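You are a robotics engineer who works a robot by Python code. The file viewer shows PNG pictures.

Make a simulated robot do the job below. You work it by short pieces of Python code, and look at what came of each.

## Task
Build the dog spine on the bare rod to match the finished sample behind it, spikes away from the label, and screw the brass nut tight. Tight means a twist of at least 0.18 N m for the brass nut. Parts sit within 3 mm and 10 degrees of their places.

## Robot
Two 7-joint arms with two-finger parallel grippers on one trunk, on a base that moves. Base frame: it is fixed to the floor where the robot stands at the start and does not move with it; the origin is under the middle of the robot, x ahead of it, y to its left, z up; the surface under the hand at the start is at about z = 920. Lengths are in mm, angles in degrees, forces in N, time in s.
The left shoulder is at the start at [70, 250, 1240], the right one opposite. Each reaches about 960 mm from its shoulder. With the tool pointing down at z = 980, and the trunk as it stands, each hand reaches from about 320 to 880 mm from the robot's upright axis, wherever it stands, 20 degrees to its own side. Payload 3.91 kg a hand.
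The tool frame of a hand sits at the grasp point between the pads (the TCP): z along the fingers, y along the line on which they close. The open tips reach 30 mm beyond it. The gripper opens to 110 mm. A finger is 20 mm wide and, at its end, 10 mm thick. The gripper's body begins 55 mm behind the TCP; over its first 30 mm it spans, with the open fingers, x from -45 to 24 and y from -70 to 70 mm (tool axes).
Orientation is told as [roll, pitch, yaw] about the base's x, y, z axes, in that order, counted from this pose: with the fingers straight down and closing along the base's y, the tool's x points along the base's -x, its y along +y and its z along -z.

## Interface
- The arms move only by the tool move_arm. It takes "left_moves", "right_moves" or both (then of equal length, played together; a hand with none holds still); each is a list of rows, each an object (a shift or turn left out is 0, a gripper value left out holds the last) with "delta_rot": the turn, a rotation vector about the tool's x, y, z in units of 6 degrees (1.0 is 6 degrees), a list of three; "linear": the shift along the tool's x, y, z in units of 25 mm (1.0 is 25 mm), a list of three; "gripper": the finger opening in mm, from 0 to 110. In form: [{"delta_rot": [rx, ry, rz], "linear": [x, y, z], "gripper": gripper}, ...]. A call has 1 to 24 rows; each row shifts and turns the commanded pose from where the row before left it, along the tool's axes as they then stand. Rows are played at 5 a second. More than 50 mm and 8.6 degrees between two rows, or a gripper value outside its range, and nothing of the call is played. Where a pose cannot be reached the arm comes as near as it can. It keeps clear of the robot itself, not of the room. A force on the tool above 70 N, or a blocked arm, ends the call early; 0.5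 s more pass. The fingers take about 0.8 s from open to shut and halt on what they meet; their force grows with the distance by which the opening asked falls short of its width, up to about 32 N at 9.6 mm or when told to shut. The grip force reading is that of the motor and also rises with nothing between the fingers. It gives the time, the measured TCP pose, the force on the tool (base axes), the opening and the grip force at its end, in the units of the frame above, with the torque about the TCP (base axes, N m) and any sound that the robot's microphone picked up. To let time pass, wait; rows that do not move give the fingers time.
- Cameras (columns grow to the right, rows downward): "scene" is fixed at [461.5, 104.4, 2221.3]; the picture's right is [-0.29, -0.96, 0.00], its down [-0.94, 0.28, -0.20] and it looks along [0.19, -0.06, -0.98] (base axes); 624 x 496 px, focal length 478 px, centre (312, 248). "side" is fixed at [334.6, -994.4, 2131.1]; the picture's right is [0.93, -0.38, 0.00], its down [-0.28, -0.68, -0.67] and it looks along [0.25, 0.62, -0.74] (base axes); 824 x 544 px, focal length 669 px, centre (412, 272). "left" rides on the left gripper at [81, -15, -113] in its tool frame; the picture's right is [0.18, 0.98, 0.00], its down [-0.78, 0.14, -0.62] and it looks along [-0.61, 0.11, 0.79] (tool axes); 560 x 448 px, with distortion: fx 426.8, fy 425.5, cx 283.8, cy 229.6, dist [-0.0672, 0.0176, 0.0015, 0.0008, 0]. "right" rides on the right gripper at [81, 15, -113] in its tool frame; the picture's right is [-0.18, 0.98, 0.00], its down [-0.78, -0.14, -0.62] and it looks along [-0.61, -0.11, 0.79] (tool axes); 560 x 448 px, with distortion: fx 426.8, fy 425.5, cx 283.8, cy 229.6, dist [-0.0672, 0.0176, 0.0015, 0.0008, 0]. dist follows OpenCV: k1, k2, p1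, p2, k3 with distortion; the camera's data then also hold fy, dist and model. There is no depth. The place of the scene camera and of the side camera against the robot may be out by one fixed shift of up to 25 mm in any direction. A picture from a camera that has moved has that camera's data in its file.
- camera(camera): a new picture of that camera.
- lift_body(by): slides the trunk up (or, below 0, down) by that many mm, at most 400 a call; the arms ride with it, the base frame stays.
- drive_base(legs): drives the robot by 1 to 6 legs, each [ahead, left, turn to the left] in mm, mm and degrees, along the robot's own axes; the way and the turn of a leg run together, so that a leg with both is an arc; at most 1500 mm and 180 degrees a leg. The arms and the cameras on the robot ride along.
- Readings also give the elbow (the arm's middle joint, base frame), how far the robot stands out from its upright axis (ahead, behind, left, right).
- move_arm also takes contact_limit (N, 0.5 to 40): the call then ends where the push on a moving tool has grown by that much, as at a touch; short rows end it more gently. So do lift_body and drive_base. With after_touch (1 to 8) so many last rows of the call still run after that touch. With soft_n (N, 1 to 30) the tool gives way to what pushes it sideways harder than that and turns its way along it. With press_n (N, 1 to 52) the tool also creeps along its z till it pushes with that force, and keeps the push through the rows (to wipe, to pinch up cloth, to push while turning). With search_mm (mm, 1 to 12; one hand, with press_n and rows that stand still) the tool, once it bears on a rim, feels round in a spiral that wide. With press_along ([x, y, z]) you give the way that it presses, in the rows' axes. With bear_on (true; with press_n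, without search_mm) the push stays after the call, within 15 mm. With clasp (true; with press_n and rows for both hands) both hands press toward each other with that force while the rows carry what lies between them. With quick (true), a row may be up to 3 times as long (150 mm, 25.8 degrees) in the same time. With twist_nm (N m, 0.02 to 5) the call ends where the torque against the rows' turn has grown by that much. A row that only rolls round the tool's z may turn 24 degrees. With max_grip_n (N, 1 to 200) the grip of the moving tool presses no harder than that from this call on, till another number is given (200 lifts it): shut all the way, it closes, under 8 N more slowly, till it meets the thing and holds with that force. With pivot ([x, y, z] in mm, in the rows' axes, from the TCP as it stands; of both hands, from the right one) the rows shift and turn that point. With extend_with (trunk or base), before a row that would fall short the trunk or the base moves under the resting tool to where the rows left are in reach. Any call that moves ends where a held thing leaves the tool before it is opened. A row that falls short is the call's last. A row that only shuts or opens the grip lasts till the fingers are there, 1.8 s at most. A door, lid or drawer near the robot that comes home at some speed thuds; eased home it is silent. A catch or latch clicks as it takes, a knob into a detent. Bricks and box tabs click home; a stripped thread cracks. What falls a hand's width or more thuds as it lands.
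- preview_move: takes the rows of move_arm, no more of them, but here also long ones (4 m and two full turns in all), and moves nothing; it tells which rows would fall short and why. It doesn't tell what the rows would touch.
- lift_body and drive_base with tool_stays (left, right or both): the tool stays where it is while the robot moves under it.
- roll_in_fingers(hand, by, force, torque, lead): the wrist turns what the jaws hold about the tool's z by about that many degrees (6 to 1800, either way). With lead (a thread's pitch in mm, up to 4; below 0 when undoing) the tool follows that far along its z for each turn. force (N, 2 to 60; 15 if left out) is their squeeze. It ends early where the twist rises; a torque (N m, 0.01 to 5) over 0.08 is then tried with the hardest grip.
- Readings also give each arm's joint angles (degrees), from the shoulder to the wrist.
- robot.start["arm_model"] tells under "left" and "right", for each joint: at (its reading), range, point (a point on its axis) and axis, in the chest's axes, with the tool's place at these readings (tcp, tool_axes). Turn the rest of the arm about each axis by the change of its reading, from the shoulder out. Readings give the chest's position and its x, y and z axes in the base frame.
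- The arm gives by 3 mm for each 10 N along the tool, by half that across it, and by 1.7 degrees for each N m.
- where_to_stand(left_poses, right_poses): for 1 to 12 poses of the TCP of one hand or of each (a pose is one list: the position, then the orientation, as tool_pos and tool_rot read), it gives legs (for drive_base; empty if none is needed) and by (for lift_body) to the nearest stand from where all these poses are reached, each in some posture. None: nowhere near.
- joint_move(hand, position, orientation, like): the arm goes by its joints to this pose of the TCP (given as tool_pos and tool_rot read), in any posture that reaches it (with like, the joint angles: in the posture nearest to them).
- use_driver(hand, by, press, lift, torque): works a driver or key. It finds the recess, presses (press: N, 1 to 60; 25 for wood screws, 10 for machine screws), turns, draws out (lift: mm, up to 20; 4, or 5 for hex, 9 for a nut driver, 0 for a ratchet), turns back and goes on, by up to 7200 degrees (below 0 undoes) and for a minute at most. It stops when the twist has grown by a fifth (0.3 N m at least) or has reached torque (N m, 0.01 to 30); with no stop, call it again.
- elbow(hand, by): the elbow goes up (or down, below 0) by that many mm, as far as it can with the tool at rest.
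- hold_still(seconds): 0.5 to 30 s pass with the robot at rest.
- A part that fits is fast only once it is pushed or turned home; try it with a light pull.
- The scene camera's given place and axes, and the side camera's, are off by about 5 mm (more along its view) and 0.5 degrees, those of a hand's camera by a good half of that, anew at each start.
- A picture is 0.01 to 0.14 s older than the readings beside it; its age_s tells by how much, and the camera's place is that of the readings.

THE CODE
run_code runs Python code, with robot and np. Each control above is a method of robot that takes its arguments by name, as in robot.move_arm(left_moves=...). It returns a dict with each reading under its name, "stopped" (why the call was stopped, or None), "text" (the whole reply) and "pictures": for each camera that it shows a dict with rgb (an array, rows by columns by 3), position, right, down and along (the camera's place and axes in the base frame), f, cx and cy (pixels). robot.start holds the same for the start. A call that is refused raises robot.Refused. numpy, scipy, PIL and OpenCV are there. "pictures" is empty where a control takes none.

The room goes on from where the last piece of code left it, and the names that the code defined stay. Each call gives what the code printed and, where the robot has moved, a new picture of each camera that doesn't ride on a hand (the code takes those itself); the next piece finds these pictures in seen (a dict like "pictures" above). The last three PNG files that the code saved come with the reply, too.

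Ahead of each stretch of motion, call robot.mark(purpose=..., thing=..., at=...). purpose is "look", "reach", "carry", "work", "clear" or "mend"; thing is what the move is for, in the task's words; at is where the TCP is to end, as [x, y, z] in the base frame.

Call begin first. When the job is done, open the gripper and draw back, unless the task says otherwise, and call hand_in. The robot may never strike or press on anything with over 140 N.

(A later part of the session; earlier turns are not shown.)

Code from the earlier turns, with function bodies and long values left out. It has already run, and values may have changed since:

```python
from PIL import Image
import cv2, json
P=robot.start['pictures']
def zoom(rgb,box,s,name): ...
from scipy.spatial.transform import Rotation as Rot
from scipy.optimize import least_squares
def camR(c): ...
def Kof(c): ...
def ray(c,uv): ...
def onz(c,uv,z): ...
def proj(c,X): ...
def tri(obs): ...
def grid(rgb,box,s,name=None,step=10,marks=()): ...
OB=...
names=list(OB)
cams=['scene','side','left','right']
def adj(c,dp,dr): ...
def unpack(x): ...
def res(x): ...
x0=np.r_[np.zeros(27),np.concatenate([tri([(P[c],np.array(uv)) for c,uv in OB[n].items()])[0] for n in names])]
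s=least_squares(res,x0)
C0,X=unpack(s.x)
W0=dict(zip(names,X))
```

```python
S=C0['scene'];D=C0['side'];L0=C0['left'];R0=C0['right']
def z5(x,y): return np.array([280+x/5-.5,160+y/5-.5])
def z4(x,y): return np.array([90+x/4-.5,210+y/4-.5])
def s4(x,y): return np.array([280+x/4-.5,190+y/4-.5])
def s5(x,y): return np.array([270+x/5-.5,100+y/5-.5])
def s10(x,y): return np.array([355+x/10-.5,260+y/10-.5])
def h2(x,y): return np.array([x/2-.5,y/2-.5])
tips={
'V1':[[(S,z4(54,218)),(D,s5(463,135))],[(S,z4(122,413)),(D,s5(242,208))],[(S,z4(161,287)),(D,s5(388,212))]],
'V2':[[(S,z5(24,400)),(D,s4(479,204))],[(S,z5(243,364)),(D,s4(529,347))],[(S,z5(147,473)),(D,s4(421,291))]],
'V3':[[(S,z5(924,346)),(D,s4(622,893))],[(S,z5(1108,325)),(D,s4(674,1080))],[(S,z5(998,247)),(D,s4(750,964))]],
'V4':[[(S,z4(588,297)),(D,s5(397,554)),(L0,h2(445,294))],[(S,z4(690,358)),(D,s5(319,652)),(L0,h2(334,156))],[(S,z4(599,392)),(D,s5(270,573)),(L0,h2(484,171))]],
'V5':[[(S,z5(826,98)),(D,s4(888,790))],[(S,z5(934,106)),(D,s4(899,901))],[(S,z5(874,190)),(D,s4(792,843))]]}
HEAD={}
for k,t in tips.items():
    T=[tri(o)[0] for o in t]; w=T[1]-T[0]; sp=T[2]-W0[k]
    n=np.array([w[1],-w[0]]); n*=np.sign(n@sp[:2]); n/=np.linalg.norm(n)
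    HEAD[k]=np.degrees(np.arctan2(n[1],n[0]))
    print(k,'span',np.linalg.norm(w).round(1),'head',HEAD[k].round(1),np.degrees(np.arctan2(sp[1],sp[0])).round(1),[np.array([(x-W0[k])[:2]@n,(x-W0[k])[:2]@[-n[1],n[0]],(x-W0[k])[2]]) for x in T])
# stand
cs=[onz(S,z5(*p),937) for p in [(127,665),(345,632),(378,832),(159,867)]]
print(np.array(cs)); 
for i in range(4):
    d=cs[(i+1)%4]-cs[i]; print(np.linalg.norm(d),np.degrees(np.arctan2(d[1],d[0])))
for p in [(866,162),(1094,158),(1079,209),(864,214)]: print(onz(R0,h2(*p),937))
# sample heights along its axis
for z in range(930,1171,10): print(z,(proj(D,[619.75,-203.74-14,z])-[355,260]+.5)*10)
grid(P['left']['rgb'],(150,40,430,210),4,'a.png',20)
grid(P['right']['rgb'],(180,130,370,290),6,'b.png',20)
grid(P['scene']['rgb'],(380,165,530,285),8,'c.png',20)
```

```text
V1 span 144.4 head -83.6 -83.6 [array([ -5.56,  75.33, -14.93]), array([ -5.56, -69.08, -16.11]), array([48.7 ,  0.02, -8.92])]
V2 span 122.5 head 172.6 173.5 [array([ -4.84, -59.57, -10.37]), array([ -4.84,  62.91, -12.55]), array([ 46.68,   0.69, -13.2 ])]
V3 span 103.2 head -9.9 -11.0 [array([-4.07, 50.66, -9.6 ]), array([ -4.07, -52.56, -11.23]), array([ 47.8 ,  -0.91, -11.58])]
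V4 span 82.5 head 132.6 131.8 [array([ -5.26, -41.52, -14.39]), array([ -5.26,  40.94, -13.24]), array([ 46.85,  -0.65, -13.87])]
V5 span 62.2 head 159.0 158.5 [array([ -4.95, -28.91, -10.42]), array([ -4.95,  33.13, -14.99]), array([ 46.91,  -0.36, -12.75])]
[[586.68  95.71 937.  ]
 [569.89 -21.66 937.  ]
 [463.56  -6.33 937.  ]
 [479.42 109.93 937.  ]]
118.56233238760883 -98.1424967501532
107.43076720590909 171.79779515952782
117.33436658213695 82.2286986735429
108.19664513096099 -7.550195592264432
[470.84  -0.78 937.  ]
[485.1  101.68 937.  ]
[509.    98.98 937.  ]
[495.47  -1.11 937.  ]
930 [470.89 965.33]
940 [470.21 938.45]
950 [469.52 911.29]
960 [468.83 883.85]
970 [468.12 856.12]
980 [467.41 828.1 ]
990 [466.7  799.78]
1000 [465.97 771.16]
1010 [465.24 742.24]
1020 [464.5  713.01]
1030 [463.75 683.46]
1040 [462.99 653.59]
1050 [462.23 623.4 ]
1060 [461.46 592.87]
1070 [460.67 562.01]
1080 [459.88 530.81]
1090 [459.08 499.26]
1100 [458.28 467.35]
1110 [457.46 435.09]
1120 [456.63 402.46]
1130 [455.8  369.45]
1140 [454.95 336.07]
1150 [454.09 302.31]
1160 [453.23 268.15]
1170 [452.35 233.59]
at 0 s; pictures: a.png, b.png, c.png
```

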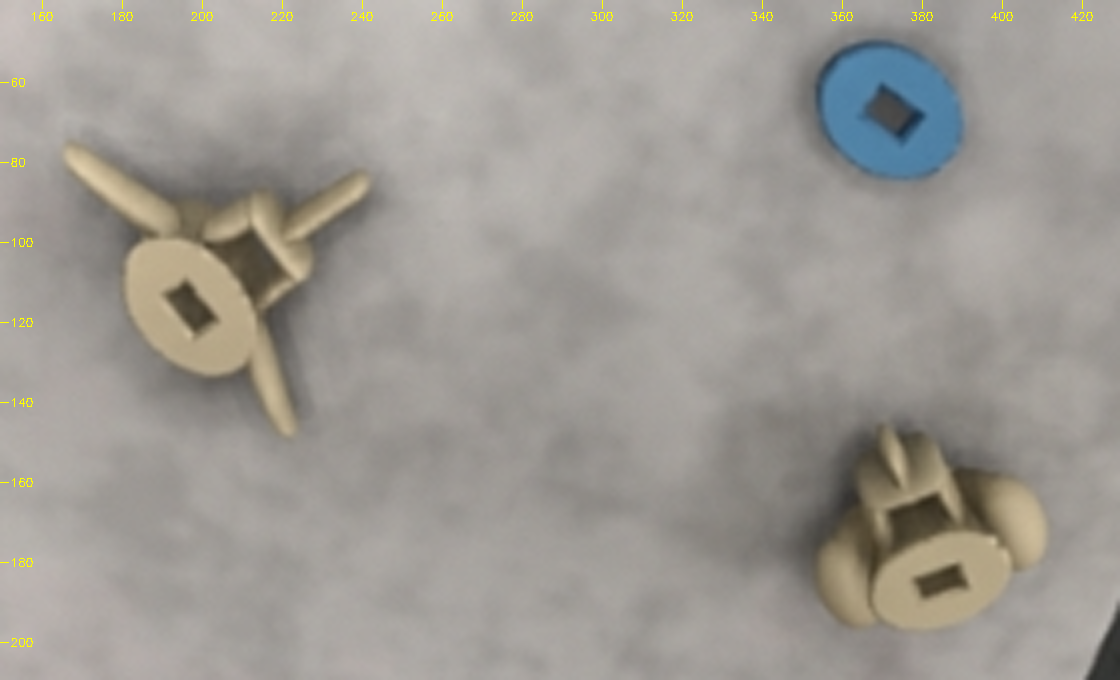

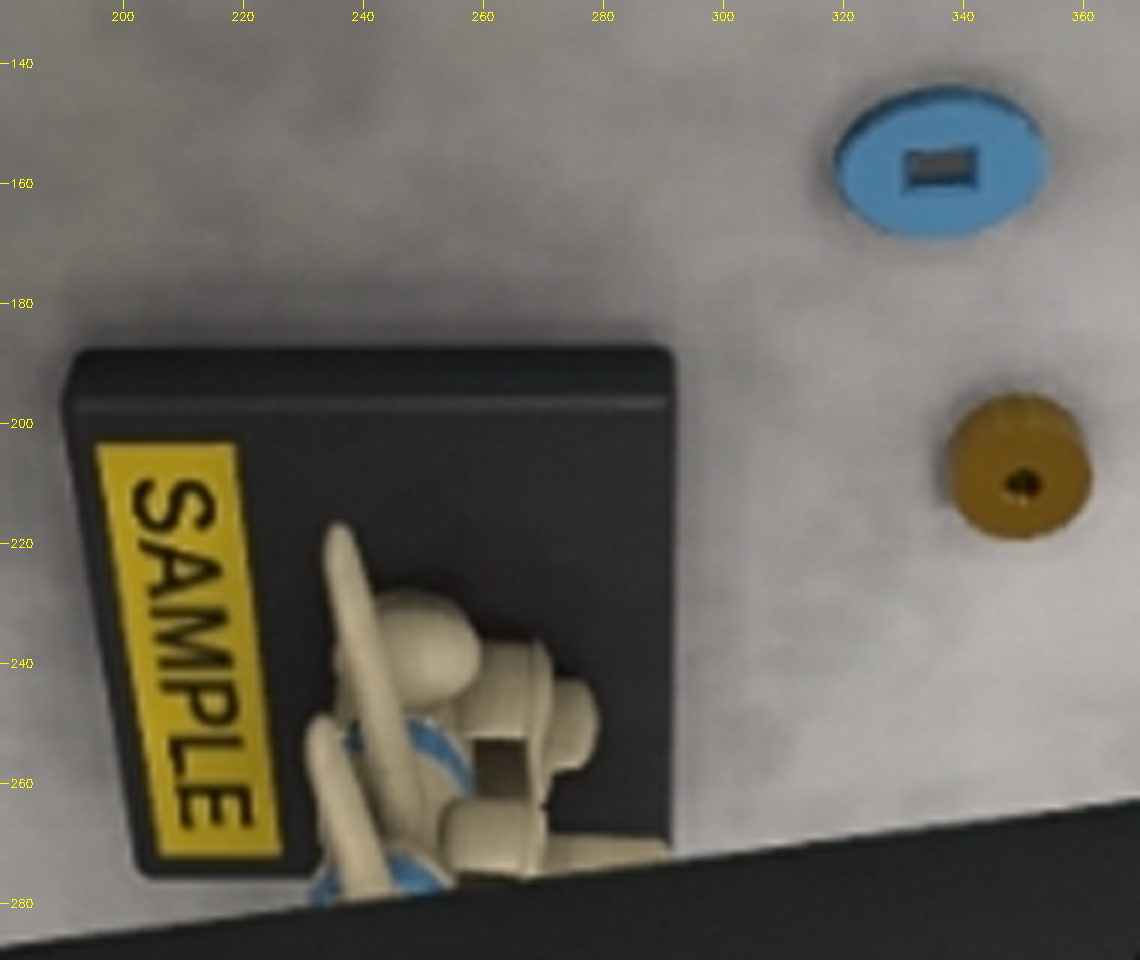

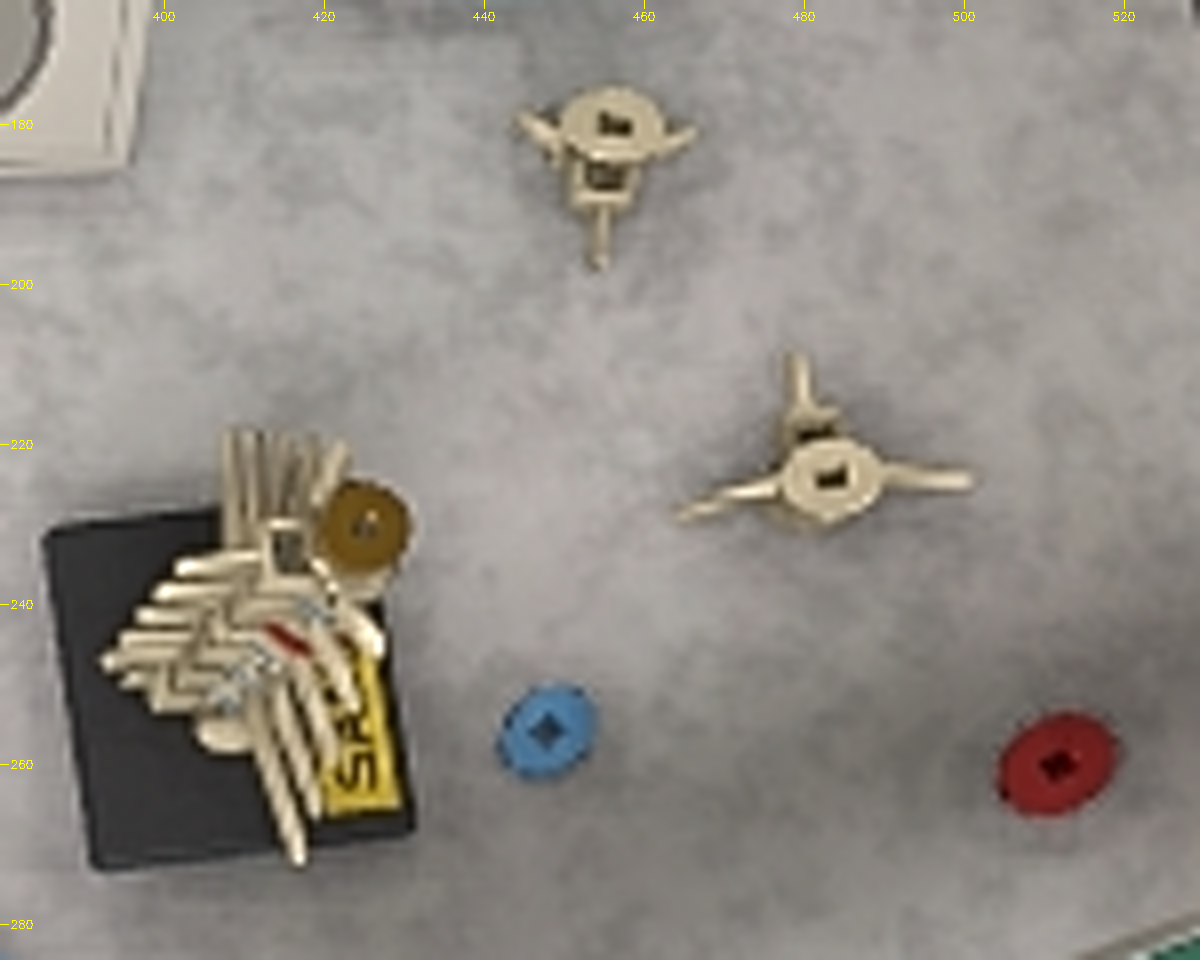

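```python
AM=robot.start['arm_model']
R_REF=np.diag([-1.,1.,-1.])
def rpy2R(r): return Rot.from_euler('xyz',r,degrees=True).as_matrix()@R_REF
def R2rpy(R): return Rot.from_matrix(R@R_REF.T).as_euler('xyz',degrees=True)
def Rz(a): return Rot.from_euler('z',a,degrees=True).as_matrix()
def Rtool(h,th):
    # fingers lean toward heading h by th from straight down; camera (tool +x) on the upper/far side
    a,t=np.radians(h),np.radians(th); f=np.array([np.cos(a),np.sin(a),0]); u=np.array([0,0,1.])
    z=f*np.sin(t)-u*np.cos(t); x=f*np.cos(t)+u*np.sin(t); return np.c_[x,np.cross(z,x),z]
ST=dict(robot.start)
def chest(st=None):
    st=st or ST; return np.array(st['chest position']),np.array(st['chest axes']).T
def rodr(a,t):
    K=np.array([[0,-a[2],a[1]],[a[2],0,-a[0]],[-a[1],a[0],0]]); return np.eye(3)+np.sin(t)*K+(1-np.cos(t))*K@K
def fk(hand,q,ch=None):
    m=AM[hand]; cp,cR=ch or chest(); R=cR.copy(); t=cp.copy(); pts=[];axs=[]
    for i in range(7):
        a=np.array(m['axis'][i]); a=a/np.linalg.norm(a); p=np.array(m['point'][i])
        pts.append(R@p+t); axs.append(R@a)
        Ri=rodr(a,np.radians(q[i]-m['at'][i])); t=t+R@(p-Ri@p); R=R@Ri
    return R@np.array(m['tcp'])+t,R@np.array(m['tool_axes']).T,np.array(pts),np.array(axs)
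for h in ['left','right']:
    p,R,pts,_=fk(h,ST[h+'_joint angles']); print(p,R2rpy(R),pts[3],ST[h+'_tool_pos'],ST[h+'_elbow'])
def ik(hand,p,R,q0,ch=None,it=60,mid=0.0):
    rg=np.array(AM[hand]['range']); q=np.array(q0,float); c=rg.mean(1); w=(rg[:,1]-rg[:,0])/2
    for k in range(it):
        pp,RR,pts,ax=fk(hand,q,ch)
        e=np.r_[(p-pp)/300,Rot.from_matrix(R@RR.T).as_rotvec()]
        J=np.r_[np.cross(ax,pp-pts).T/300,ax.T]
        u=(q-c)/w; Wi=np.diag(1/(1+4*u**8))
        Jp=Wi@J.T@np.linalg.inv(J@Wi@J.T+1e-4*np.eye(6))
        dq=Jp@e+(np.eye(7)-Jp@J)@(-mid*u**7*(k<it-8))
        n=np.abs(dq).max()
        if n>.3: dq*=.3/n
        q=np.clip(q+np.degrees(dq),rg[:,0],rg[:,1])
        if mid==0 and np.linalg.norm(e)<1e-4: break
    pp,RR,pts,ax=fk(hand,q,ch)
    return q,np.linalg.norm(p-pp),np.degrees(np.linalg.norm(Rot.from_matrix(R@RR.T).as_rotvec())),pts
# obstacles
def T2(a,b): return tri([(S,np.array(a)),(D,np.array(b))])
print('card BL',T2((247,191),(450,211)),'BR',T2((396,186),(483,338)),'TR',T2((410,89),(566,246)))
print('flower',T2((454,112),(579,349)),'lid',onz(S,(449,123),1000),onz(D,(574,364),1000))
print('cab corner',T2((260,175),(399,50)))
for p in [(0,392),(250,350),(430,322),(550,270),(505,70)]: print(onz(S,p,916))
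# sacrum and discs
def L4(x,y): return np.array([150+x/4-.5,40+y/4-.5])
print('sac hole',[onz(L0,L4(*p),954) for p in [(913,577),(961,563),(968,586),(921,600)]])
print('sac spike',onz(L0,L4(884,428),940),onz(L0,L4(897,470),948), 'alae',onz(L0,L4(818,580),941),onz(L0,L4(1047,530),941))
print('V4 hole',[onz(L0,L4(*p),943.5) for p in [(163,296),(188,279),(217,320),(194,338)]])
print('Bleft hole',[onz(L0,L4(*p),922.5) for p in [(863,116),(883,83),(925,114),(903,145)]])
grid(P['side']['rgb'],(310,150,350,190),20,'a.png',20)
```

```text
[ 537.39  310.49 1204.8 ] [-0.02 -0.16 -0.02] [ 317.85  563.05 1234.85] [541.8, 311.6, 1202.6] [320.1, 561.8, 1237.2]
[ 399.07 -127.17 1200.68] [-0.03 -0.16  0.04] [ 400.61 -473.93 1260.39] [404.2, -126.5, 1198.1] [400.8, -472.7, 1259.1]
card BL (array([913.25, 170.87, 920.14]), [0.2514380551237489, 0.2683916522220147]) BR (array([ 804.9 , -237.72,  922.86]), [0.6203556654930887, 0.7876074095216389]) TR (array([ 945.43, -273.35, 1193.67]), [0.24164371279014776, 0.2837890397474272])
flower (array([ 917.36, -414.89, 1050.16]), [0.05348211418332319, 0.07064837340852521]) lid [ 910.91 -413.03 1000.  ] [ 915.79 -415.39 1000.  ]
cab corner (array([ 751.4 ,  114.26, 1447.66]), [2.8076285594420143, 2.4340470074176346])
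[569.04 940.86 916.  ]
[483.88 279.68 916.  ]
[ 415.69 -204.07  916.  ]
[ 454.32 -565.22  916.  ]
[1054.04 -665.99  916.  ]
sac hole [array([664.81, 425.12, 954.  ]), array([658.73, 435.57, 954.  ]), array([664.8 , 439.46, 954.  ]), array([670.93, 429.18, 954.  ])]
sac spike [633.16 410.19 940.  ] [639.75 414.16 948.  ] alae [677.44 405.99 941.  ] [652.44 458.94 941.  ]
V4 hole [array([628.71, 236.63, 943.5 ]), array([623.61, 242.06, 943.5 ]), array([632.48, 249.32, 943.5 ]), array([637.89, 244.33, 943.5 ])]
Bleft hole [array([566.15, 387.72, 922.5 ]), array([558.16, 390.03, 922.5 ]), array([563.05, 401.46, 922.5 ]), array([570.83, 398.65, 922.5 ])]
at 0 s; pictures: a.png
```

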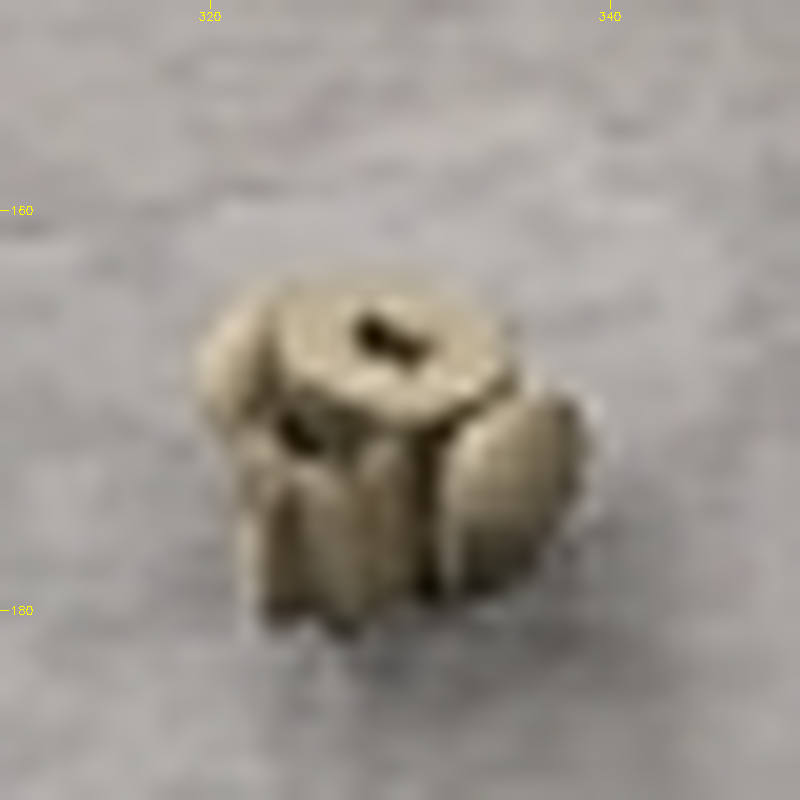

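```python
def rectify(c,cen,z,half=30,s=10,h=0):
    # top view: picture up = heading h, picture left = heading h+90
    n=int(2*half*s); g=(np.arange(n)-(n-1)/2)/s
    U,V=np.meshgrid(g,g); a=np.radians(h); f=np.array([np.cos(a),np.sin(a)]); l=np.array([-f[1],f[0]])
    XY=np.array(cen[:2])+(-V)[...,None]*f+(-U)[...,None]*l
    uv=proj(c,np.c_[XY.reshape(-1,2),np.full(n*n,z)]).reshape(n,n,2).astype(np.float32)
    return cv2.remap(c['rgb'],uv[...,0],uv[...,1],cv2.INTER_CUBIC),XY
def blob(im,XY,col):
    f=im.astype(float); v=f[...,2]-f[...,0] if col=='b' else f[...,0]-f[...,1]
    m=(v>0.5*np.percentile(v,92)).astype(np.uint8)
    cs,_=cv2.findContours(m,cv2.RETR_EXTERNAL,cv2.CHAIN_APPROX_NONE); c=max(cs,key=cv2.contourArea)
    m=np.zeros_like(m); cv2.drawContours(m,[c],-1,1,-1); p=XY[m>0]; w,v=np.linalg.eigh(np.cov(p.T))
    return p.mean(0),4*np.sqrt(w[::-1]),np.degrees(np.arctan2(v[1,1],v[0,1]))%180
for k,cs in {'Bnear':[S,R0],'Bright':[S,D],'red':[S,D],'Bfar':[S,D],'Bleft':[L0]}.items():
    for c in cs: print(k,blob(*rectify(c,W0[k],921,32,5),'r' if k=='red' else 'b'))
ROD=np.array([529.7,44.2]); HS=-7.8
def tcp_for(pt,R,off): return np.array(pt,float)-R@np.array(off,float)
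def simpath(hand,way,q0,ch=None,verbose=True):
    q=np.array(q0,float); rg=np.array(AM[hand]['range']); prev=None
    for nm,pt,h,th in way:
        cur=np.r_[pt,h,th]; n=1 if prev is None else 10; worst=0
        for i in range(1,n+1):
            v=cur if prev is None else prev+(cur-prev)*i/n
            R=Rtool(v[3],v[4]); q,ep,er,pts=ik(hand,tcp_for(v[:3],R,[0,0,22]),R,q,ch,it=30,mid=.3); worst=max(worst,ep+er)
        prev=cur
        if verbose: print('%-10s'%nm,q.round(0),'err %.1f'%worst,'elbow',pts[3].round(0),'wrist',pts[5].round(0))
    return q
qL=ST['left_joint angles'];qR=ST['right_joint angles']
rt=lambda z:[*ROD,z]
q=simpath('left',[('start',[542,312,1180],-180,0),('sac',[665,432,940],-148,45),('up',[620,330,1200],-90,45),('rodtop',rt(1200),HS,45),('rodbot',rt(965),HS,45),
('out',[540,250,1050],-40,45),('V1',[748,590,935],-83.6,45),('up',[620,330,1200],-50,45),('rodtop',rt(1200),HS,45),('rodbot',rt(1000),HS,45),('out',[540,250,1100],-40,35),('V2',[731,50,935],-187.4,32),('up',[620,150,1150],-120,32),('rodtop',rt(1200),HS,32),('rodbot',rt(1040),HS,32)],qL)
```

```text
Bnear (array([541.16, -92.96]), array([36.22, 26.68]), np.float64(86.11789368460484))
Bnear (array([542.35, -92.59]), array([35.66, 28.04]), np.float64(85.39414512219119))
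Bright (array([ 571.28, -310.16]), array([36.03, 26.41]), np.float64(116.47273686530067))
Bright (array([ 572.  , -309.25]), array([35.55, 27.4 ]), np.float64(112.57566939664154))
red (array([ 509.74, -472.6 ]), array([43.84, 31.57]), np.float64(106.76815638288149))
red (array([ 510.4 , -472.38]), array([43.05, 32.37]), np.float64(106.18431765361748))
Bfar (array([ 910.29, -584.04]), array([36.27, 27.29]), np.float64(163.55527281705395))
Bfar (array([ 911.27, -583.69]), array([36.61, 26.78]), np.float64(173.43681990152476))
Bleft (array([564.64, 394.13]), array([36.12, 27.1 ]), np.float64(65.3910791484526))
start      [ 121.   56. -107.  105.  109.  -94.   47.] err 0.0 elbow [ 278.  570. 1359.] wrist [ 542.  312. 1392.]
sac        [  79.   20. -119.    2.  135. -115.   15.] err 21.8 elbow [ 442.  371. 1158.] wrist [ 782.  504. 1097.]
up         [ -66.  -23. -116.    2.  114.  -27. -172.] err 1633.4 elbow [-265.   77. 1100.] wrist [-577.  -62.  958.]
rodtop     [ 170.  -23.  -83.    2.  139. -115. -172.] err 1504.5 elbow [ 129.   75. 1595.] wrist [ 190.  -64. 1933.]
rodbot     [ 116.  -23.  -58.    2.  124. -103. -172.] err 1332.6 elbow [ 390.   78. 1406.] wrist [ 700.  -62. 1552.]
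out        [ 125.  -23. -115.    2.   67.  -90. -172.] err 875.5 elbow [ 370.   76. 1439.] wrist [ 650.  -63. 1638.]
V1         [ 162.  -23. -102.    2.   82. -113. -172.] err 1190.7 elbow [ 185.   75. 1580.] wrist [ 291.  -63. 1907.]
up         [ 161.  -23.  -94.    2.   91. -115. -172.] err 1139.0 elbow [ 189.   75. 1579.] wrist [ 301.  -64. 1904.]
rodtop     [ 163.  -23.  -86.    2.   98. -115. -172.] err 674.1 elbow [ 173.   75. 1584.] wrist [ 273.  -64. 1913.]
rodbot     [  83.  -23.  -78.    2.  108.  -56. -172.] err 833.5 elbow [ 427.   75. 1199.] wrist [ 768.  -63. 1156.]
out        [ 117.  -23. -112.    2.   70.  -95. -172.] err 836.5 elbow [ 394.   76. 1396.] wrist [ 700.  -63. 1553.]
V2         [  82.  -15.  -81.    2.   90. -115. -172.] err 611.7 elbow [ 447.  127. 1190.] wrist [ 803.   37. 1141.]
up         [  68.   24.  -35.   79.   94. -115. -172.] err 188.0 elbow [ 418.  402. 1115.] wrist [ 681.  250. 1327.]
rodtop     [118.  29. -96. 120.  83. -80. -96.] err 60.4 elbow [ 387.  428. 1405.] wrist [ 418.   59. 1380.]
rodbot     [  97.   29. -101.  124.   59.  -80.  -88.] err 0.0 elbow [ 427.  425. 1280.] wrist [ 418.   59. 1220.]
at 0 s; pictures: none, as the robot has not moved
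```

```python
import time
def stance(dx=0,dy=0,dz=0,da=0):
    cp,cR=chest(robot.start); return cp+[dx,dy,dz],Rz(da)@cR
def margin(hand,q):
    rg=np.array(AM[hand]['range']); return np.minimum(q-rg[:,0],rg[:,1]-q)
SEED={'left':[np.array([95,45,-90,95,70,-85,0.])],'right':[np.array([95,45,-90,95,-70,85,0.])]}
def best(hand,pt,h,th,ch,off=(0,0,22)):
    R=Rtool(h,th); p=tcp_for(pt,R,off); out=[]
    for j7 in (-110,0,110):
        q0=SEED[hand][0].copy(); q0[6]=j7
        q,ep,er,pts=ik(hand,p,R,q0,ch,it=45,mid=.15)
        out.append((margin(hand,q).min() if ep+er<1 else -(ep+er),q,pts))
        if out[-1][0]>20: break
    return max(out,key=lambda o:o[0])
def show(nm,hand,pt,h,th,chs):
    s='%-7s %s h%5.0f t%3d '%(nm,hand[0],h,th)
    for ch in chs:
        m,q,pts=best(hand,pt,h,th,ch); s+='| %4.0f '%m+(' '.join('%4.0f'%v for v in q[3:]) if m>=0 else ' '*19)
    print(s)
t0=time.time()
chs=[stance(),stance(0,0,100),stance(80,0,0),stance(80,0,100),stance(80,0,-80)]
for th in (0,15,30,45): show('sac','left',[665,432,940],-148,th,chs)
show('sac','left',[665,432,940],32,45,chs)
for z in (1200,965):
    for h in (-7.8,172.2,-97.8,82.2): show('rod%d'%z,'left',rt(z),h,46,chs)
    for h in (-7.8,82.2): show('rod%d'%z,'right',rt(z),h,46,chs)
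show('V1','left',[748,590,935],-83.6,46,chs)
for th in (0,30): 
    show('V2','left',[731,50,935],172.6,th,chs); show('V2','right',[731,50,935],172.6,th,chs)
for h in (-4,86): show('Bnear','right',[541,-93,918],h,46,chs)
for h in (24,114): show('Bright','right',[571,-309,918],h,46,chs)
for h in (-25,-115): show('Bleft','left',[564,394,918],h,46,chs)
show('V3','right',[624,-425,935],-10,30,chs)
for h in (-12,78):
    for th in (0,30): show('Bfar','right',[910,-584,918],h,th,chs)
for h in (159,-21): show('V5','right',[766,-397,935],h,0,chs)
print(time.time()-t0)
```

```text
sac     l h -148 t  0 |   32   77   86  -83   55|   40   71   82  -75   53|   33   94   85  -82   62|   41   89   79  -74   61|   27   96   91  -88   63
sac     l h -148 t 15 |   25   61  102  -90   45|   30   54   96  -85   41|   27   82  100  -88   53|   33   76   95  -82   50|   22   84  106  -93   55
sac     l h -148 t 30 |   14   41  119 -101   33|   17   27  111  -98   26|   19   68  116  -96   44|   24   60  110  -91   40|   15   70  121 -100   46
sac     l h -148 t 45 |  -14                    |  -40                    |    9   52  131 -106   35|   11   40  125 -104   29|    5   56  136 -110   38
sac     l h   32 t 45 |   39  105   32  -71  -89|   47   97   23  -65  -83|   26  118   28  -75  -84|   34  110   17  -69  -77|   22  122   37  -80  -90
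rod1200 l h   -8 t 46 |   16  128   65  -83  -87|   14  130   49  -85  -82|    6  138   71  -84  -74|    3  141   53  -87  -65|   12  132   83  -85  -83
rod1200 l h  172 t 46 |    0   68  152 -115   48|    7   70  144 -108   48|    6   87  150 -109   64|   12   89  141 -103   61|    0   82  157 -115   65
rod1200 l h  -98 t 46 |   31  106  125  -63  141|   33  108  116  -58  139|   24  120  129  -53  146|   21  123  116  -48  145|   24  115  136  -59  148
rod1200 l h   82 t 46 |   12   89  119 -103  -28|   14   91  111 -101  -19|   14  102  125 -101  -19|   17  104  116  -98   -9|   10   97  130 -105  -29
rod1200 r h   -8 t 46 |   28  114 -105   87  113|   26  116 -118   89  121|   21  123  -98   87  124|   19  125 -111   90  134|   26  118  -89   88  115
rod1200 r h   82 t 46 |   34  110  -72   49   -8|   32  112  -83   43   -7|   21  123  -78   46    6|   18  126  -97   50    8|   26  118  -67   51    3
rod965  l h   -8 t 46 |   17  127   26  -86  -84|   25  119   11  -82  -87|    7  137   25  -94  -69|   16  128    5  -92  -83|    3  141   42  -90  -64
rod965  l h  172 t 46 |   12   67  133 -103   45|   15   59  124 -100   41|   18   86  129  -97   58|   20   79  121  -95   53|   15   89  136 -100   60
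rod965  l h  -98 t 46 |   39  105  105  -55  132|   46   98   99  -52  124|   25  119   98  -49  142|   32  112   91  -47  134|   22  122  108  -48  145
rod965  l h   82 t 46 |   15   88   97 -100  -12|   15   81   86 -100  -10|   17  101  102  -98    1|   15   94   90 -100    2|   17  103  111  -98   -4
rod965  r h   -8 t 46 |   25  113 -134   90  126|   20  106 -144   86  130|   20  122 -130   95  139|   20  114 -143   95  139|   19  125 -119   93  137
rod965  r h   82 t 46 |   35  109  -96   37  -10|   42  102 -102   32  -16|   22  122 -113   40    7|   29  115 -120   37   -0|   19  125 -104   47    8
V1      l h  -84 t 46 |  -77                    | -101                    |  -15                    |  -36                    |   11   19  124 -104   70
V2      l h  173 t  0 |   29   56   82  -86   39|   30   49   72  -81   34|   30   78   83  -85   53|   33   73   72  -82   49|   28   80   92  -87   53
V2      r h  173 t  0 |   19   42  -90   82 -126|   14   31  -96   76 -131|   28   68  -90   80 -110|   26   61  -97   75 -112|   29   70  -82   83 -109
V2      l h  173 t 30 |  -37                    |  -55                    |   15   44  118 -100   32|   17   31  107  -98   25|   12   48  126 -103   33
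V2      r h  173 t 30 |  -64                    |  -83                    |   15   30  -61  100 -135|  -11                    |   14   35  -51  101 -132
Bnear   r h   -4 t 46 |   12  123 -152   82  121|    4  114 -160   77  129|   10  134 -153   92  132|    2  123 -162   88  138|    5  139 -142   93  126
Bnear   r h   86 t 46 |   37  107  -76   40  -44|   46   98  -77   35  -54|   24  120  -88   36  -33|   33  111  -91   30  -41|   19  125  -85   45  -27
Bright  r h   24 t 46 |   24  120 -140   38   41|   21  111 -143   39   21|   12  132 -150   38   48|   20  122 -144   48    4|    7  137 -136   41   46
Bright  r h  114 t 46 |   35   78  -50   80 -102|   39   69  -52   76 -110|   41   95  -52   74  -98|   46   86  -54   69 -106|   36   99  -49   79  -92
Bleft   l h  -25 t 46 |   22  115   54  -22 -150|   38  106   26  -14 -127|   18  126   42  -21 -144|   28  116    6  -15 -112|   13  131   62  -27 -156
Bleft   l h -115 t 46 |   24   71  125  -91   72|   27   61  121  -88   63|   30   88  126  -85   74|   34   79  122  -81   66|   26   92  130  -89   80
V3      r h  -10 t 30 |   37  107 -125   59   59|   30  100 -134   51   64|   24  120 -130   60   64|   22  113 -142   52   70|   21  123 -120   68   59
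Bfar    r h  -12 t  0 | -146                    | -169                    |  -69                    |  -93                    |  -60                    
Bfar    r h  -12 t 30 |  -56                    |  -99                    |   36   38  -92   48    9|   18   20  -83   41   -4|   42   44  -94   55   12
Bfar    r h   78 t  0 | -150                    | -173                    |  -69                    |  -93                    |  -61                    
Bfar    r h   78 t 30 | -172                    | -195                    | -101                    | -125                    |  -91                    
V5      r h  159 t  0 |   27   49  -89   81 -145|   23   40  -90   74 -149|   35   74  -91   80 -133|   37   67  -94   72 -135|   29   75  -86   86 -133
V5      r h  -21 t  0 |   35   49  -87   80   35|   38   40  -89   73   31|   36   74  -90   79   47|   43   67  -94   72   45|   30   75  -85   85   47
19.439265489578247
at 0 s; pictures: none, as the robot has not moved
```

```python
chs=[stance(0,0,80),stance(80,0,80),stance(90,0,140),stance(90,70,80),stance(90,-60,80)]
show('sac','left',[665,432,940],32,44,chs)
for z in (1200,1080,960): show('rod%d'%z,'left',rt(z),172.2,44,chs)
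show('V1','left',[748,590,935],96.4,44,chs)
show('V2','left',[731,50,935],-7.4,31,chs)
show('V2','left',[731,50,935],172.6,31,chs)
show('Bleft','left',[564,394,918],155,31,chs)
show('V4','left',[630,243,935],132.6,0,chs)
show('Bright','right',[571,-309,918],114.5,44,chs)
for z in (1180,980): show('rod%d'%z,'right',rt(z),82.2,44,chs)
show('Bnear','right',[541,-93,918],-4,31,chs)
for z in (1180,1010): show('rod%d'%z,'right',rt(z),-7.8,31,chs)
show('V3','right',[624,-425,935],-10,31,chs)
show('red','right',[510,-472,918],106.5,31,chs)
show('Bfar','right',[910,-584,918],-12,44,chs)
show('V5','right',[766,-397,935],-21,0,chs)
show('V5','right',[766,-397,935],-21,31,chs)
show('nut','right',rt(1160),172,0,chs)
print(onz(S,(449,86),1000),onz(S,(413,123),1000),onz(S,(486,123),1000),onz(S,(449,157),1000))
pp=np.array(ST['left_tool_pos']);RR=rpy2R(ST['left_tool_rot'])
mk=[proj(D,pp+RR@np.array(v)) for v in [(81,-15,-113),(10,-55,30),(-10,-55,30),(24,-70,-55),(-45,-70,-55),(24,-70,-85),(-45,-70,-85),(0,0,-190)]]
mk.append(proj(D,np.array([pp+RR@(np.array([0,0,20])+t*np.array([np.sin(np.radians(44)),0,-np.cos(np.radians(44))])) for t in (0,200)])))
grid(P['side']['rgb'],(190,20,330,170),7,'b.png',10,mk)
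```

```text
sac     l h   32 t 44 |   45   99   26  -66  -85|   32  112   21  -70  -80|   37  107   14  -67  -75|   28  116   20  -79  -74|   34  110   21  -62  -83
rod1200 l h  172 t 44 |    7   72  144 -108   49|   12   90  142 -103   62|   16   92  136  -99   63|   13   85  141 -102   68|   13   96  141 -102   59
rod1080 l h  172 t 44 |   12   70  134 -103   47|   18   89  131  -97   59|   20   88  125  -95   59|   18   84  131  -97   64|   18   95  130  -97   57
rod960  l h  172 t 44 |   16   62  124  -99   43|   21   82  120  -94   55|   23   78  114  -92   53|   21   76  120  -94   59|   22   88  118  -93   54
V1      l h   96 t 44 |   25   27   48  -80  -73|   27   60   50  -88  -58|   31   56   47  -84  -57|   23   68   54  -92  -49|   31   57   48  -84  -64
V2      l h   -7 t 31 |   43   79   48  -60 -115|   48   96   41  -67 -105|   47   92   35  -64 -104|   39   91   41  -71 -101|   43  101   40  -65 -108
V2      l h  173 t 31 |  -54                    |   16   32  111  -99   26|   17   25  103  -98   23|   11   21  106 -102   26|   18   45  111  -97   28
Bleft   l h  155 t 31 |   21   74   94  -94    6|   22   91   91  -93   15|   24   87   86  -91   14|   22   95   93  -93   24|   21   90   88  -94    9
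V4      l h  133 t  0 |   35   87   76  -80   -0|   35  103   73  -80    9|   39  100   67  -76    8|   34  104   72  -81   17|   37  104   74  -78    3
Bright  r h  114 t 44 |   39   72  -54   76 -107|   45   89  -56   70 -103|   49   85  -57   66 -108|   41   85  -54   74 -111|   49   95  -59   65  -96
rod1180 r h   82 t 44 |   32  112  -83   45   -7|   19  125  -96   52    9|   18  126 -105   49   10|   14  130  -90   53    0|   22  122  -99   44   19
rod980  r h   82 t 44 |   39  105 -101   36  -12|   26  118 -118   40    4|   30  114 -124   39   -0|   21  123 -113   38   -5|   29  115 -124   43   11
Bnear   r h   -4 t 31 |   20  114 -144   74  106|   16  125 -148   81  117|   10  119 -154   78  121|   10  130 -154   79  110|   20  121 -144   84  122
rod1180 r h   -8 t 31 |   30  111 -104   85  110|   23  121 -100   86  122|   22  122 -109   87  127|   13  131 -102   86  122|   21  114  -98   86  124
rod1010 r h   -8 t 31 |   30  108 -127   85  114|   25  118 -126   90  127|   26  115 -134   89  128|   17  127 -131   90  126|   19  111 -123   90  128
V3      r h  -10 t 31 |   30  102 -134   52   64|   23  115 -141   54   70|   15  111 -149   50   73|   28  111 -136   45   61|   19  120 -145   60   79
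red     r h  106 t 31 |   43   80  -62   72 -108|   49   94  -63   66 -107|   54   90  -62   61 -111|   44   86  -59   71 -117|   42  102  -67   62  -98
Bfar    r h  -12 t 44 |  -73                    |   41   43 -102   24   22|   34   36  -96   18   16|   28   30  -77   24   -8|   41   56 -123   29   45
V5      r h  -21 t  0 |   40   42  -89   75   32|   42   69  -93   73   45|   47   66  -95   68   45|   42   66  -92   73   37|   42   75  -95   73   53
V5      r h  -21 t 31 |   39   74 -125   54   66|   31   92 -133   58   75|   26   89 -138   54   79|   34   90 -130   53   67|   29   96 -135   63   83
nut     r h  172 t  0 |   33   95  -76   82  -91|   34  108  -76   81  -79|   34  110  -84   79  -76|   27  117  -77   81  -81|   27  102  -75   80  -77
[1014.91 -450.62 1000.  ] [ 939.57 -319.14 1000.  ] [ 881.51 -509.39 1000.  ] [ 818.25 -379.54 1000.  ]
at 0 s; pictures: b.png
```

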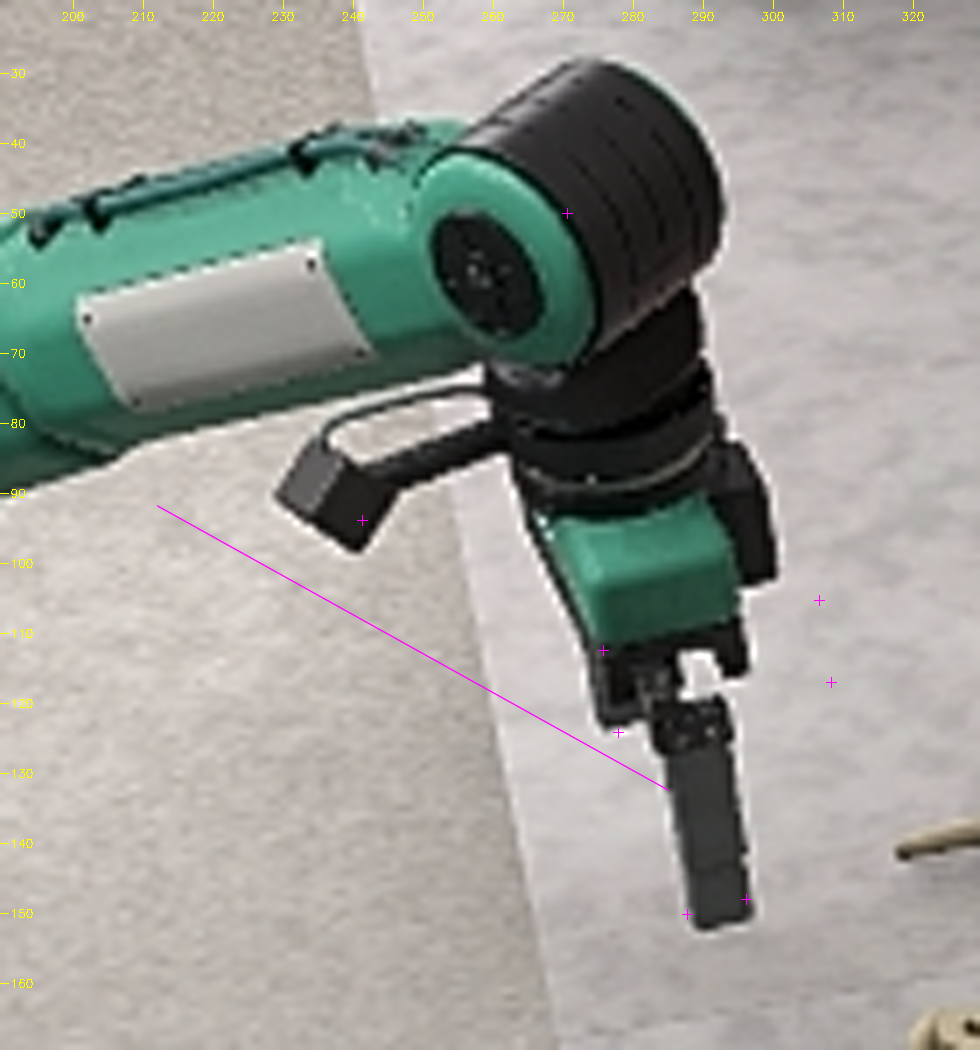

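```python
for hand in ['left','right']:
    c=P[hand]; pp=np.array(ST[hand+'_tool_pos']);RR=rpy2R(ST[hand+'_tool_rot'])
    print(hand,RR.T@(c['position']-pp),'\n',np.round(camR(c)@RR,4).tolist())
    mk=[proj(c,np.array([pp+RR@np.array(v) for v in [(10,sg*55,0),(10,sg*55,30),(-10,sg*55,30),(-10,sg*55,0)]])) for sg in (-1,1)]
    ims=[grid(c['rgb'],(int(m[1][0])-45,int(m[1][1])-25,int(m[1][0])+45,int(m[1][1])+85),7,None,10,[m]) for m in mk]
    Image.fromarray(np.hstack(ims)).save(hand+'.png')
for z in (250,350): print([onz(S,p,z) for p in [(378,371),(303,445),(452,445)]])
def update(r):
    global ST
    for k,v in r.items():
        if k!='pictures': ST[k]=v
    return r
def pose(hand): return np.array(ST[hand+'_tool_pos'],float),rpy2R(ST[hand+'_tool_rot'])
def hth(R,href):
    y=R[:,1]; h=np.degrees(np.arctan2(y[1],y[0]))+90
    h=href+(h-href+180)%360-180; f=np.array([np.cos(np.radians(h)),np.sin(np.radians(h)),0])
    return h,np.degrees(np.arctan2(R[:,2]@f,-R[2,2]))
print(hth(Rtool(32,44),0),hth(pose('left')[1],180))
HREF={'left':180.,'right':180.}
from scipy.interpolate import PchipInterpolator
def curve(hand,wps,v=42.,w=7.8,n=None,start=None):
    # wps: (TCP position, heading, tilt, gripper or None). Gives poses along a smooth way with soft start and end.
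    p0,R0_=start or pose(hand); h0,t0=hth(R0_,HREF[hand]); dR=Rot.from_matrix(R0_@Rtool(h0,t0).T).as_rotvec()
    g=GRIP[hand]; K=[np.r_[p0,h0,t0,g]]
    for p,h,t,gg in wps:
        g=g if gg is None else gg; K.append(np.r_[p,h,t,g])
    K=np.array(K); d=np.diff(K,axis=0)
    s=np.r_[0,np.cumsum(np.maximum(np.maximum(np.linalg.norm(d[:,:3],axis=1)/v,np.hypot(d[:,3],d[:,4])/w),1e-3))]
    f=PchipInterpolator(s,K); u=np.linspace(0,s[-1],400); Q=f(u); d=np.diff(Q,axis=0)
    a=np.r_[0,np.cumsum(np.maximum(np.linalg.norm(d[:,:3],axis=1)/v,np.hypot(d[:,3],d[:,4])/w)+1e-9)]
    N=max(n or 0,int(np.ceil(a[-1]+1.2)))
    wt=np.ones(N)
    if N>=3: wt[0]=wt[-1]=.4
    cum=np.cumsum(wt)/wt.sum(); out=[]
    for c in cum:
        k=f(np.interp(c*a[-1],a,u)); out.append((k[:3],Rot.from_rotvec(dR*(1-c)).as_matrix()@Rtool(k[3],k[4]),float(k[5])))
    return out
def rows_of(hand,poses,start=None):
    p,R=start or pose(hand); rows=[]
    for p1,R1,g in poses:
        r={'linear':(R.T@(p1-p)/25).tolist(),'delta_rot':(np.degrees(Rot.from_matrix(R.T@R1).as_rotvec())/6).tolist()}
        if g is not None and abs(g-GRIP[hand])>1e-6 or any('gripper' in x for x in rows): r['gripper']=float(np.clip(g,0,110))
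        rows.append(r); p,R=p1,R1
    return rows
GRIP={'left':110.,'right':110.}
def brief(r,hands=('left','right')):
    if r.get('stopped'): print('STOPPED:',r['stopped'])
    for h in hands:
        p,R=pose(h); print(h,p,'h,th',np.round(hth(R,HREF[h]),2),'roll %.2f'%np.degrees(R[2,1]),'F',r[h+'_ft_force'],'T',r[h+'_wrist_torque'],'gap',r[h+'_finger_gap'],r[h+'_grip_force'],'q',np.round(r[h+'_joint angles']),'elb',np.round(r[h+'_elbow']))
    extra=[l for l in r['text'].split('\n') if not l.startswith(('left_','right_','t:','trunk travel','robot x','stands out','chest '))]
    if extra: print('  ',' | '.join(extra))
def go(left=None,right=None,preview=False,v=42.,w=7.8,**kw):
    W={h:x for h,x in (('left',left),('right',right)) if x}
    N=max(len(curve(h,x,v,w)) for h,x in W.items())
    rows={h:rows_of(h,curve(h,x,v,w,N)) for h,x in W.items()}
    if preview:
        print('rows',N)
        if N>24:
            k=int(np.ceil(N/24)); rows={h:rows_of(h,curve(h,x,v*k,w*k,min(24,N))[:24]) for h,x in W.items()}
        print(robot.preview_move(**{h+'_moves':r for h,r in rows.items()})['text']); return
    parts=int(np.ceil(N/24)); b=np.linspace(0,N,parts+1).astype(int)
    for i in range(parts):
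        r=update(robot.move_arm(**{h+'_moves':x[b[i]:b[i+1]] for h,x in rows.items()},**kw))
        if r.get('stopped'): break
    for h,x in W.items():
        HREF[h]=x[-1][1]; gs=[y[3] for y in x if y[3] is not None]
        if gs: GRIP[h]=gs[-1]
    brief(r,W); return r
```

```text
left [  79.33  -14.66 -113.85] 
 [[0.1768, 0.9842, -0.0029], [-0.7773, 0.1378, -0.6139], [-0.6038, 0.1108, 0.7894]]
right [  80.27   15.74 -114.22] 
 [[-0.1817, 0.9834, 0.0013], [-0.7738, -0.1421, -0.6173], [-0.6068, -0.1131, 0.7867]]
[array([274.15, -98.51, 250.  ]), array([ 92.74, 267.43, 250.  ]), array([ -72.1 , -285.69,  250.  ])]
[array([283.18, -88.26, 350.  ]), array([110.99, 259.1 , 350.  ]), array([ -45.49, -265.93,  350.  ])]
(np.float64(32.0), np.float64(43.99999999999999)) (np.float64(180.10000000000002), np.float64(4.258753714561238e-17))
at 0 s; pictures: left.png, right.png
```

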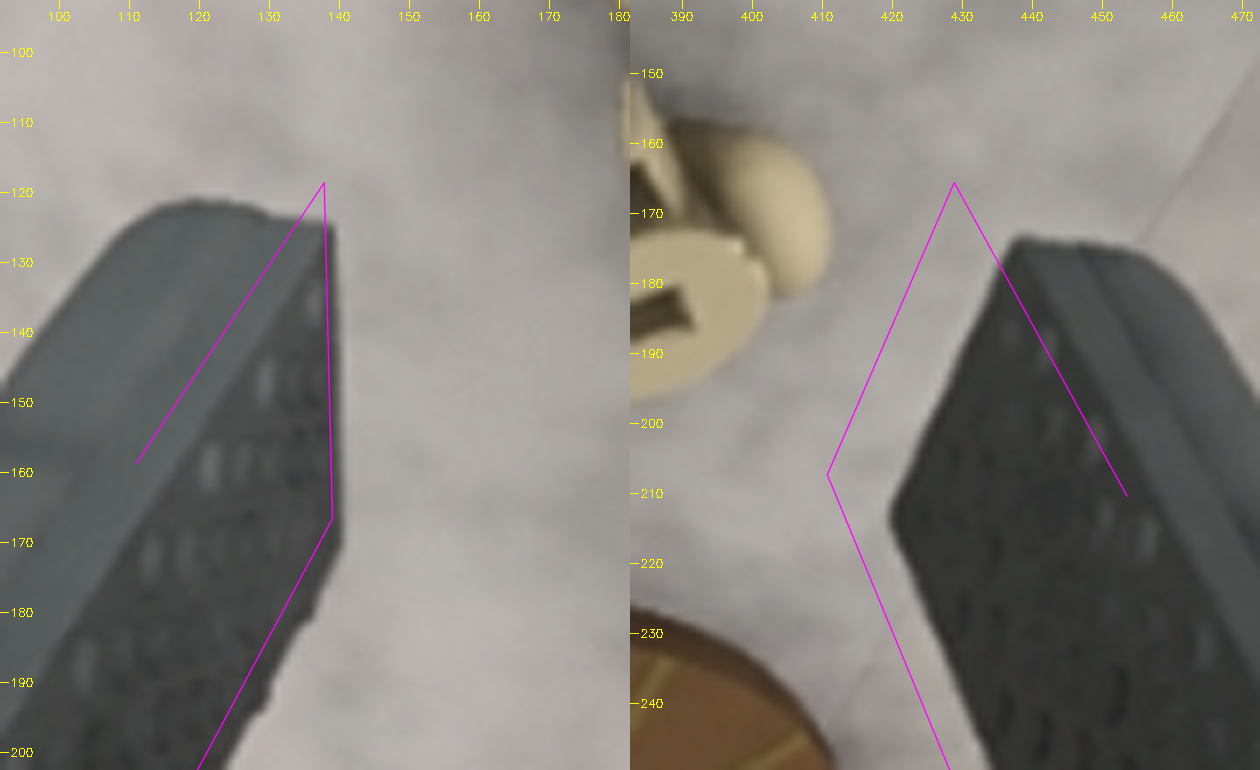

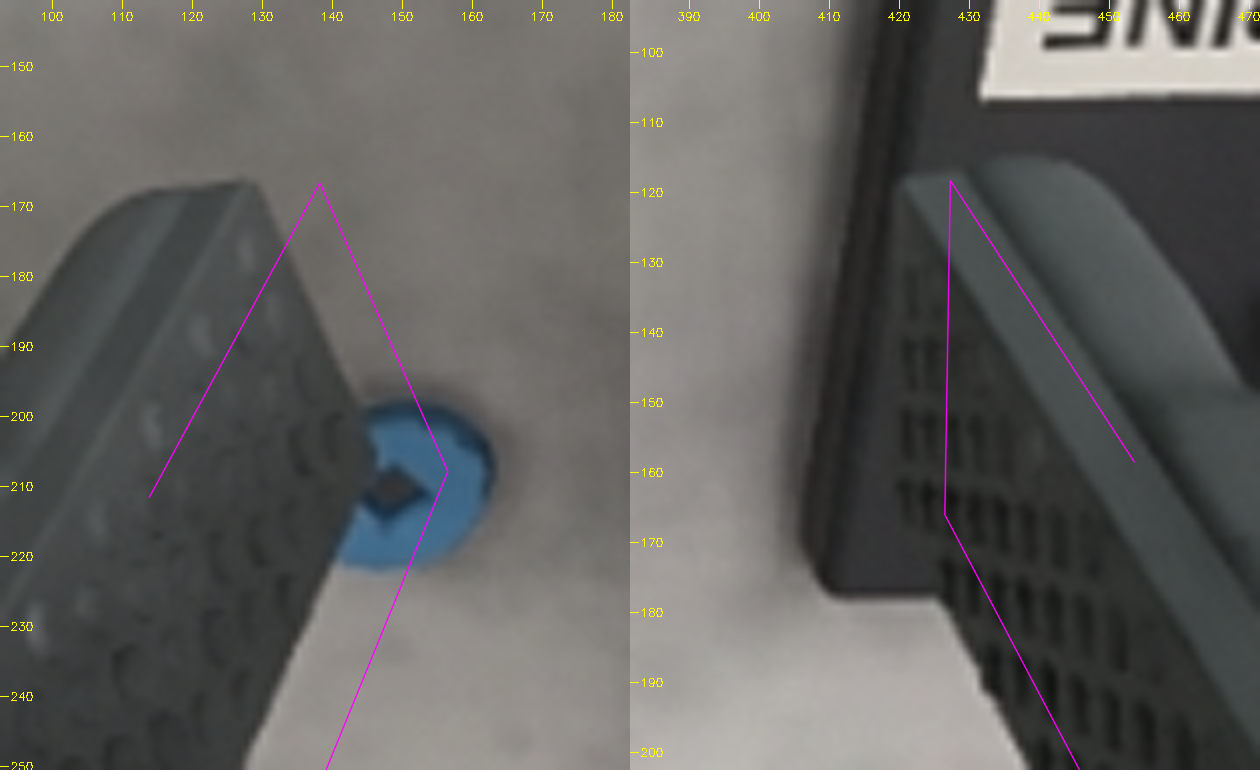

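```python
FING={'left':[((10,-1,30),110.2,(139.1,124.9)),((-10,-1,30),110.2,(140.5,170.1)),((10,1,30),110.2,(437.5,173.4)),((-10,1,30),110.2,(419.5,213.1))],
'right':[((10,-1,30),110.1,(128.6,166.2)),((-10,-1,30),110.1,(146.6,206.2)),((10,1,30),110.1,(420.1,117.6)),((-10,1,30),110.1,(419.8,163.5))]}
NOM={}
for hand in ['left','right']:
    c=P[hand]; pp=np.array(robot.start[hand+'_tool_pos']);RR=rpy2R(robot.start[hand+'_tool_rot'])
    d={k:c[k] for k in ('f','fy','cx','cy','dist')}; d['position']=RR.T@(c['position']-pp); d['right'],d['down'],d['along']=camR(c)@RR; NOM[hand]=d
HE={}
for hand in NOM:
    def rs(x):
        c=adj(NOM[hand],x[:3],x[3:6]); r=[x[:3]/2.5,x[3:6]/.3,x[6:8]/.7]
        for (a,sg,z),g,uv in FING[hand]: r.append((proj(c,[a+np.sign(a)*x[7],sg*(g/2+x[6]),z])-uv)/.5)
        return np.concatenate(r)
    s=least_squares(rs,np.zeros(8)); HE[hand]=adj(NOM[hand],s.x[:3],s.x[3:6]); print(hand,s.x,s.cost,HE[hand]['position'])
def handcam(hand,shot):
    p,R=shot['p'],shot['R']; c=dict(HE[hand]); c['position']=p+R@HE[hand]['position']; c['right'],c['down'],c['along']=camR(HE[hand])@R.T; c['rgb']=shot['rgb']; return c
SHOT={}
def snap(hand,name):
    r=robot.camera(camera=hand); update(r); pic=r['pictures'][hand]; p,R=pose(hand)
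    SHOT[name]=dict(hand=hand,p=p,R=R,rgb=pic['rgb'],pic=pic,gap=ST[hand+'_finger_gap'])
    return handcam(hand,SHOT[name])
def cam(name): return handcam(SHOT[name]['hand'],SHOT[name])
for hand in NOM: SHOT['start'+hand]=dict(hand=hand,p=np.array(robot.start[hand+'_tool_pos']),R=rpy2R(robot.start[hand+'_tool_rot']),rgb=P[hand]['rgb'],pic=P[hand],gap=110.1)
def fwd(h): return np.array([np.cos(np.radians(h)),np.sin(np.radians(h)),0])
def lat(h): return fwd(h+90)
UP=np.array([0,0,1.])
robot.mark(purpose='reach',thing='sacrum',at=[617,312,1203])
r=update(robot.drive_base(legs=[[75,0,0]])); print(r['text'])
sacpre=tcp_for(np.array([665,432,940])+70*UP-20*fwd(32),Rtool(32,44),[0,0,18])
brpre=tcp_for(np.array([571.5,-309.5,917])+85*UP-20*fwd(114.5),Rtool(114.5,44),[-10,0,30])
print(sacpre,brpre)
WL=[(sacpre,32,44,80)]
WR=[([505,-300,1160],150,18,None),(brpre,114.5,44,46)]
go(WL,WR,preview=True)
```

```text
left [ 0.19 -1.68  3.19  0.23  0.04 -0.07  0.67 -0.57] 2.617703521382885 [  79.52  -16.34 -110.66]
right [-1.37  2.57  0.58 -0.11 -0.03 -0.11  0.28 -0.42] 1.2327788170568925 [  78.9    18.31 -113.64]
t: 1.8
left_tool_pos: [617.0, 311.8, 1204.0]
left_tool_rot: [-0.2, 0.0, 0.1]
left_ft_force: [-0.4, -0.9, 0.1]
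left_wrist_torque: [-0.03, -0.01, 0.01]
left_finger_gap: 110.2
left_grip_force: 0.0
left_joint angles: [86.8, 54.1, -61.6, 105.9, 95.5, -115.3, 52.5]
left_elbow: [397.3, 562.3, 1234.8]
right_tool_pos: [479.0, -126.0, 1201.2]
right_tool_rot: [-0.1, 0.2, 0.2]
right_ft_force: [-1.0, -0.2, 0.0]
right_wrist_torque: [-0.03, 0.0, -0.01]
right_finger_gap: 110.1
right_grip_force: 0.0
right_joint angles: [92.2, 36.5, -65.1, 126.5, -72.3, 109.7, -86.5]
right_elbow: [477.3, -471.7, 1261.9]
trunk travel left (down, up): [-675.0, 265.0]
robot x, y, heading: [74.9, -4.9, 0.1]
stands out: [599.0, 290.0, 648.0, 553.0]
chest position: [78.9, 0.5, 1239.3]
chest axes: [[1.0, 0.0009, -0.0031], [-0.0009, 1.0, -0.0006], [0.0031, 0.0006, 1.0]]
[ 637.44  414.78 1022.95] [ 585.45 -340.12 1030.53]
rows 22
every row is in reach
at 2 s; pictures: scene, side
```

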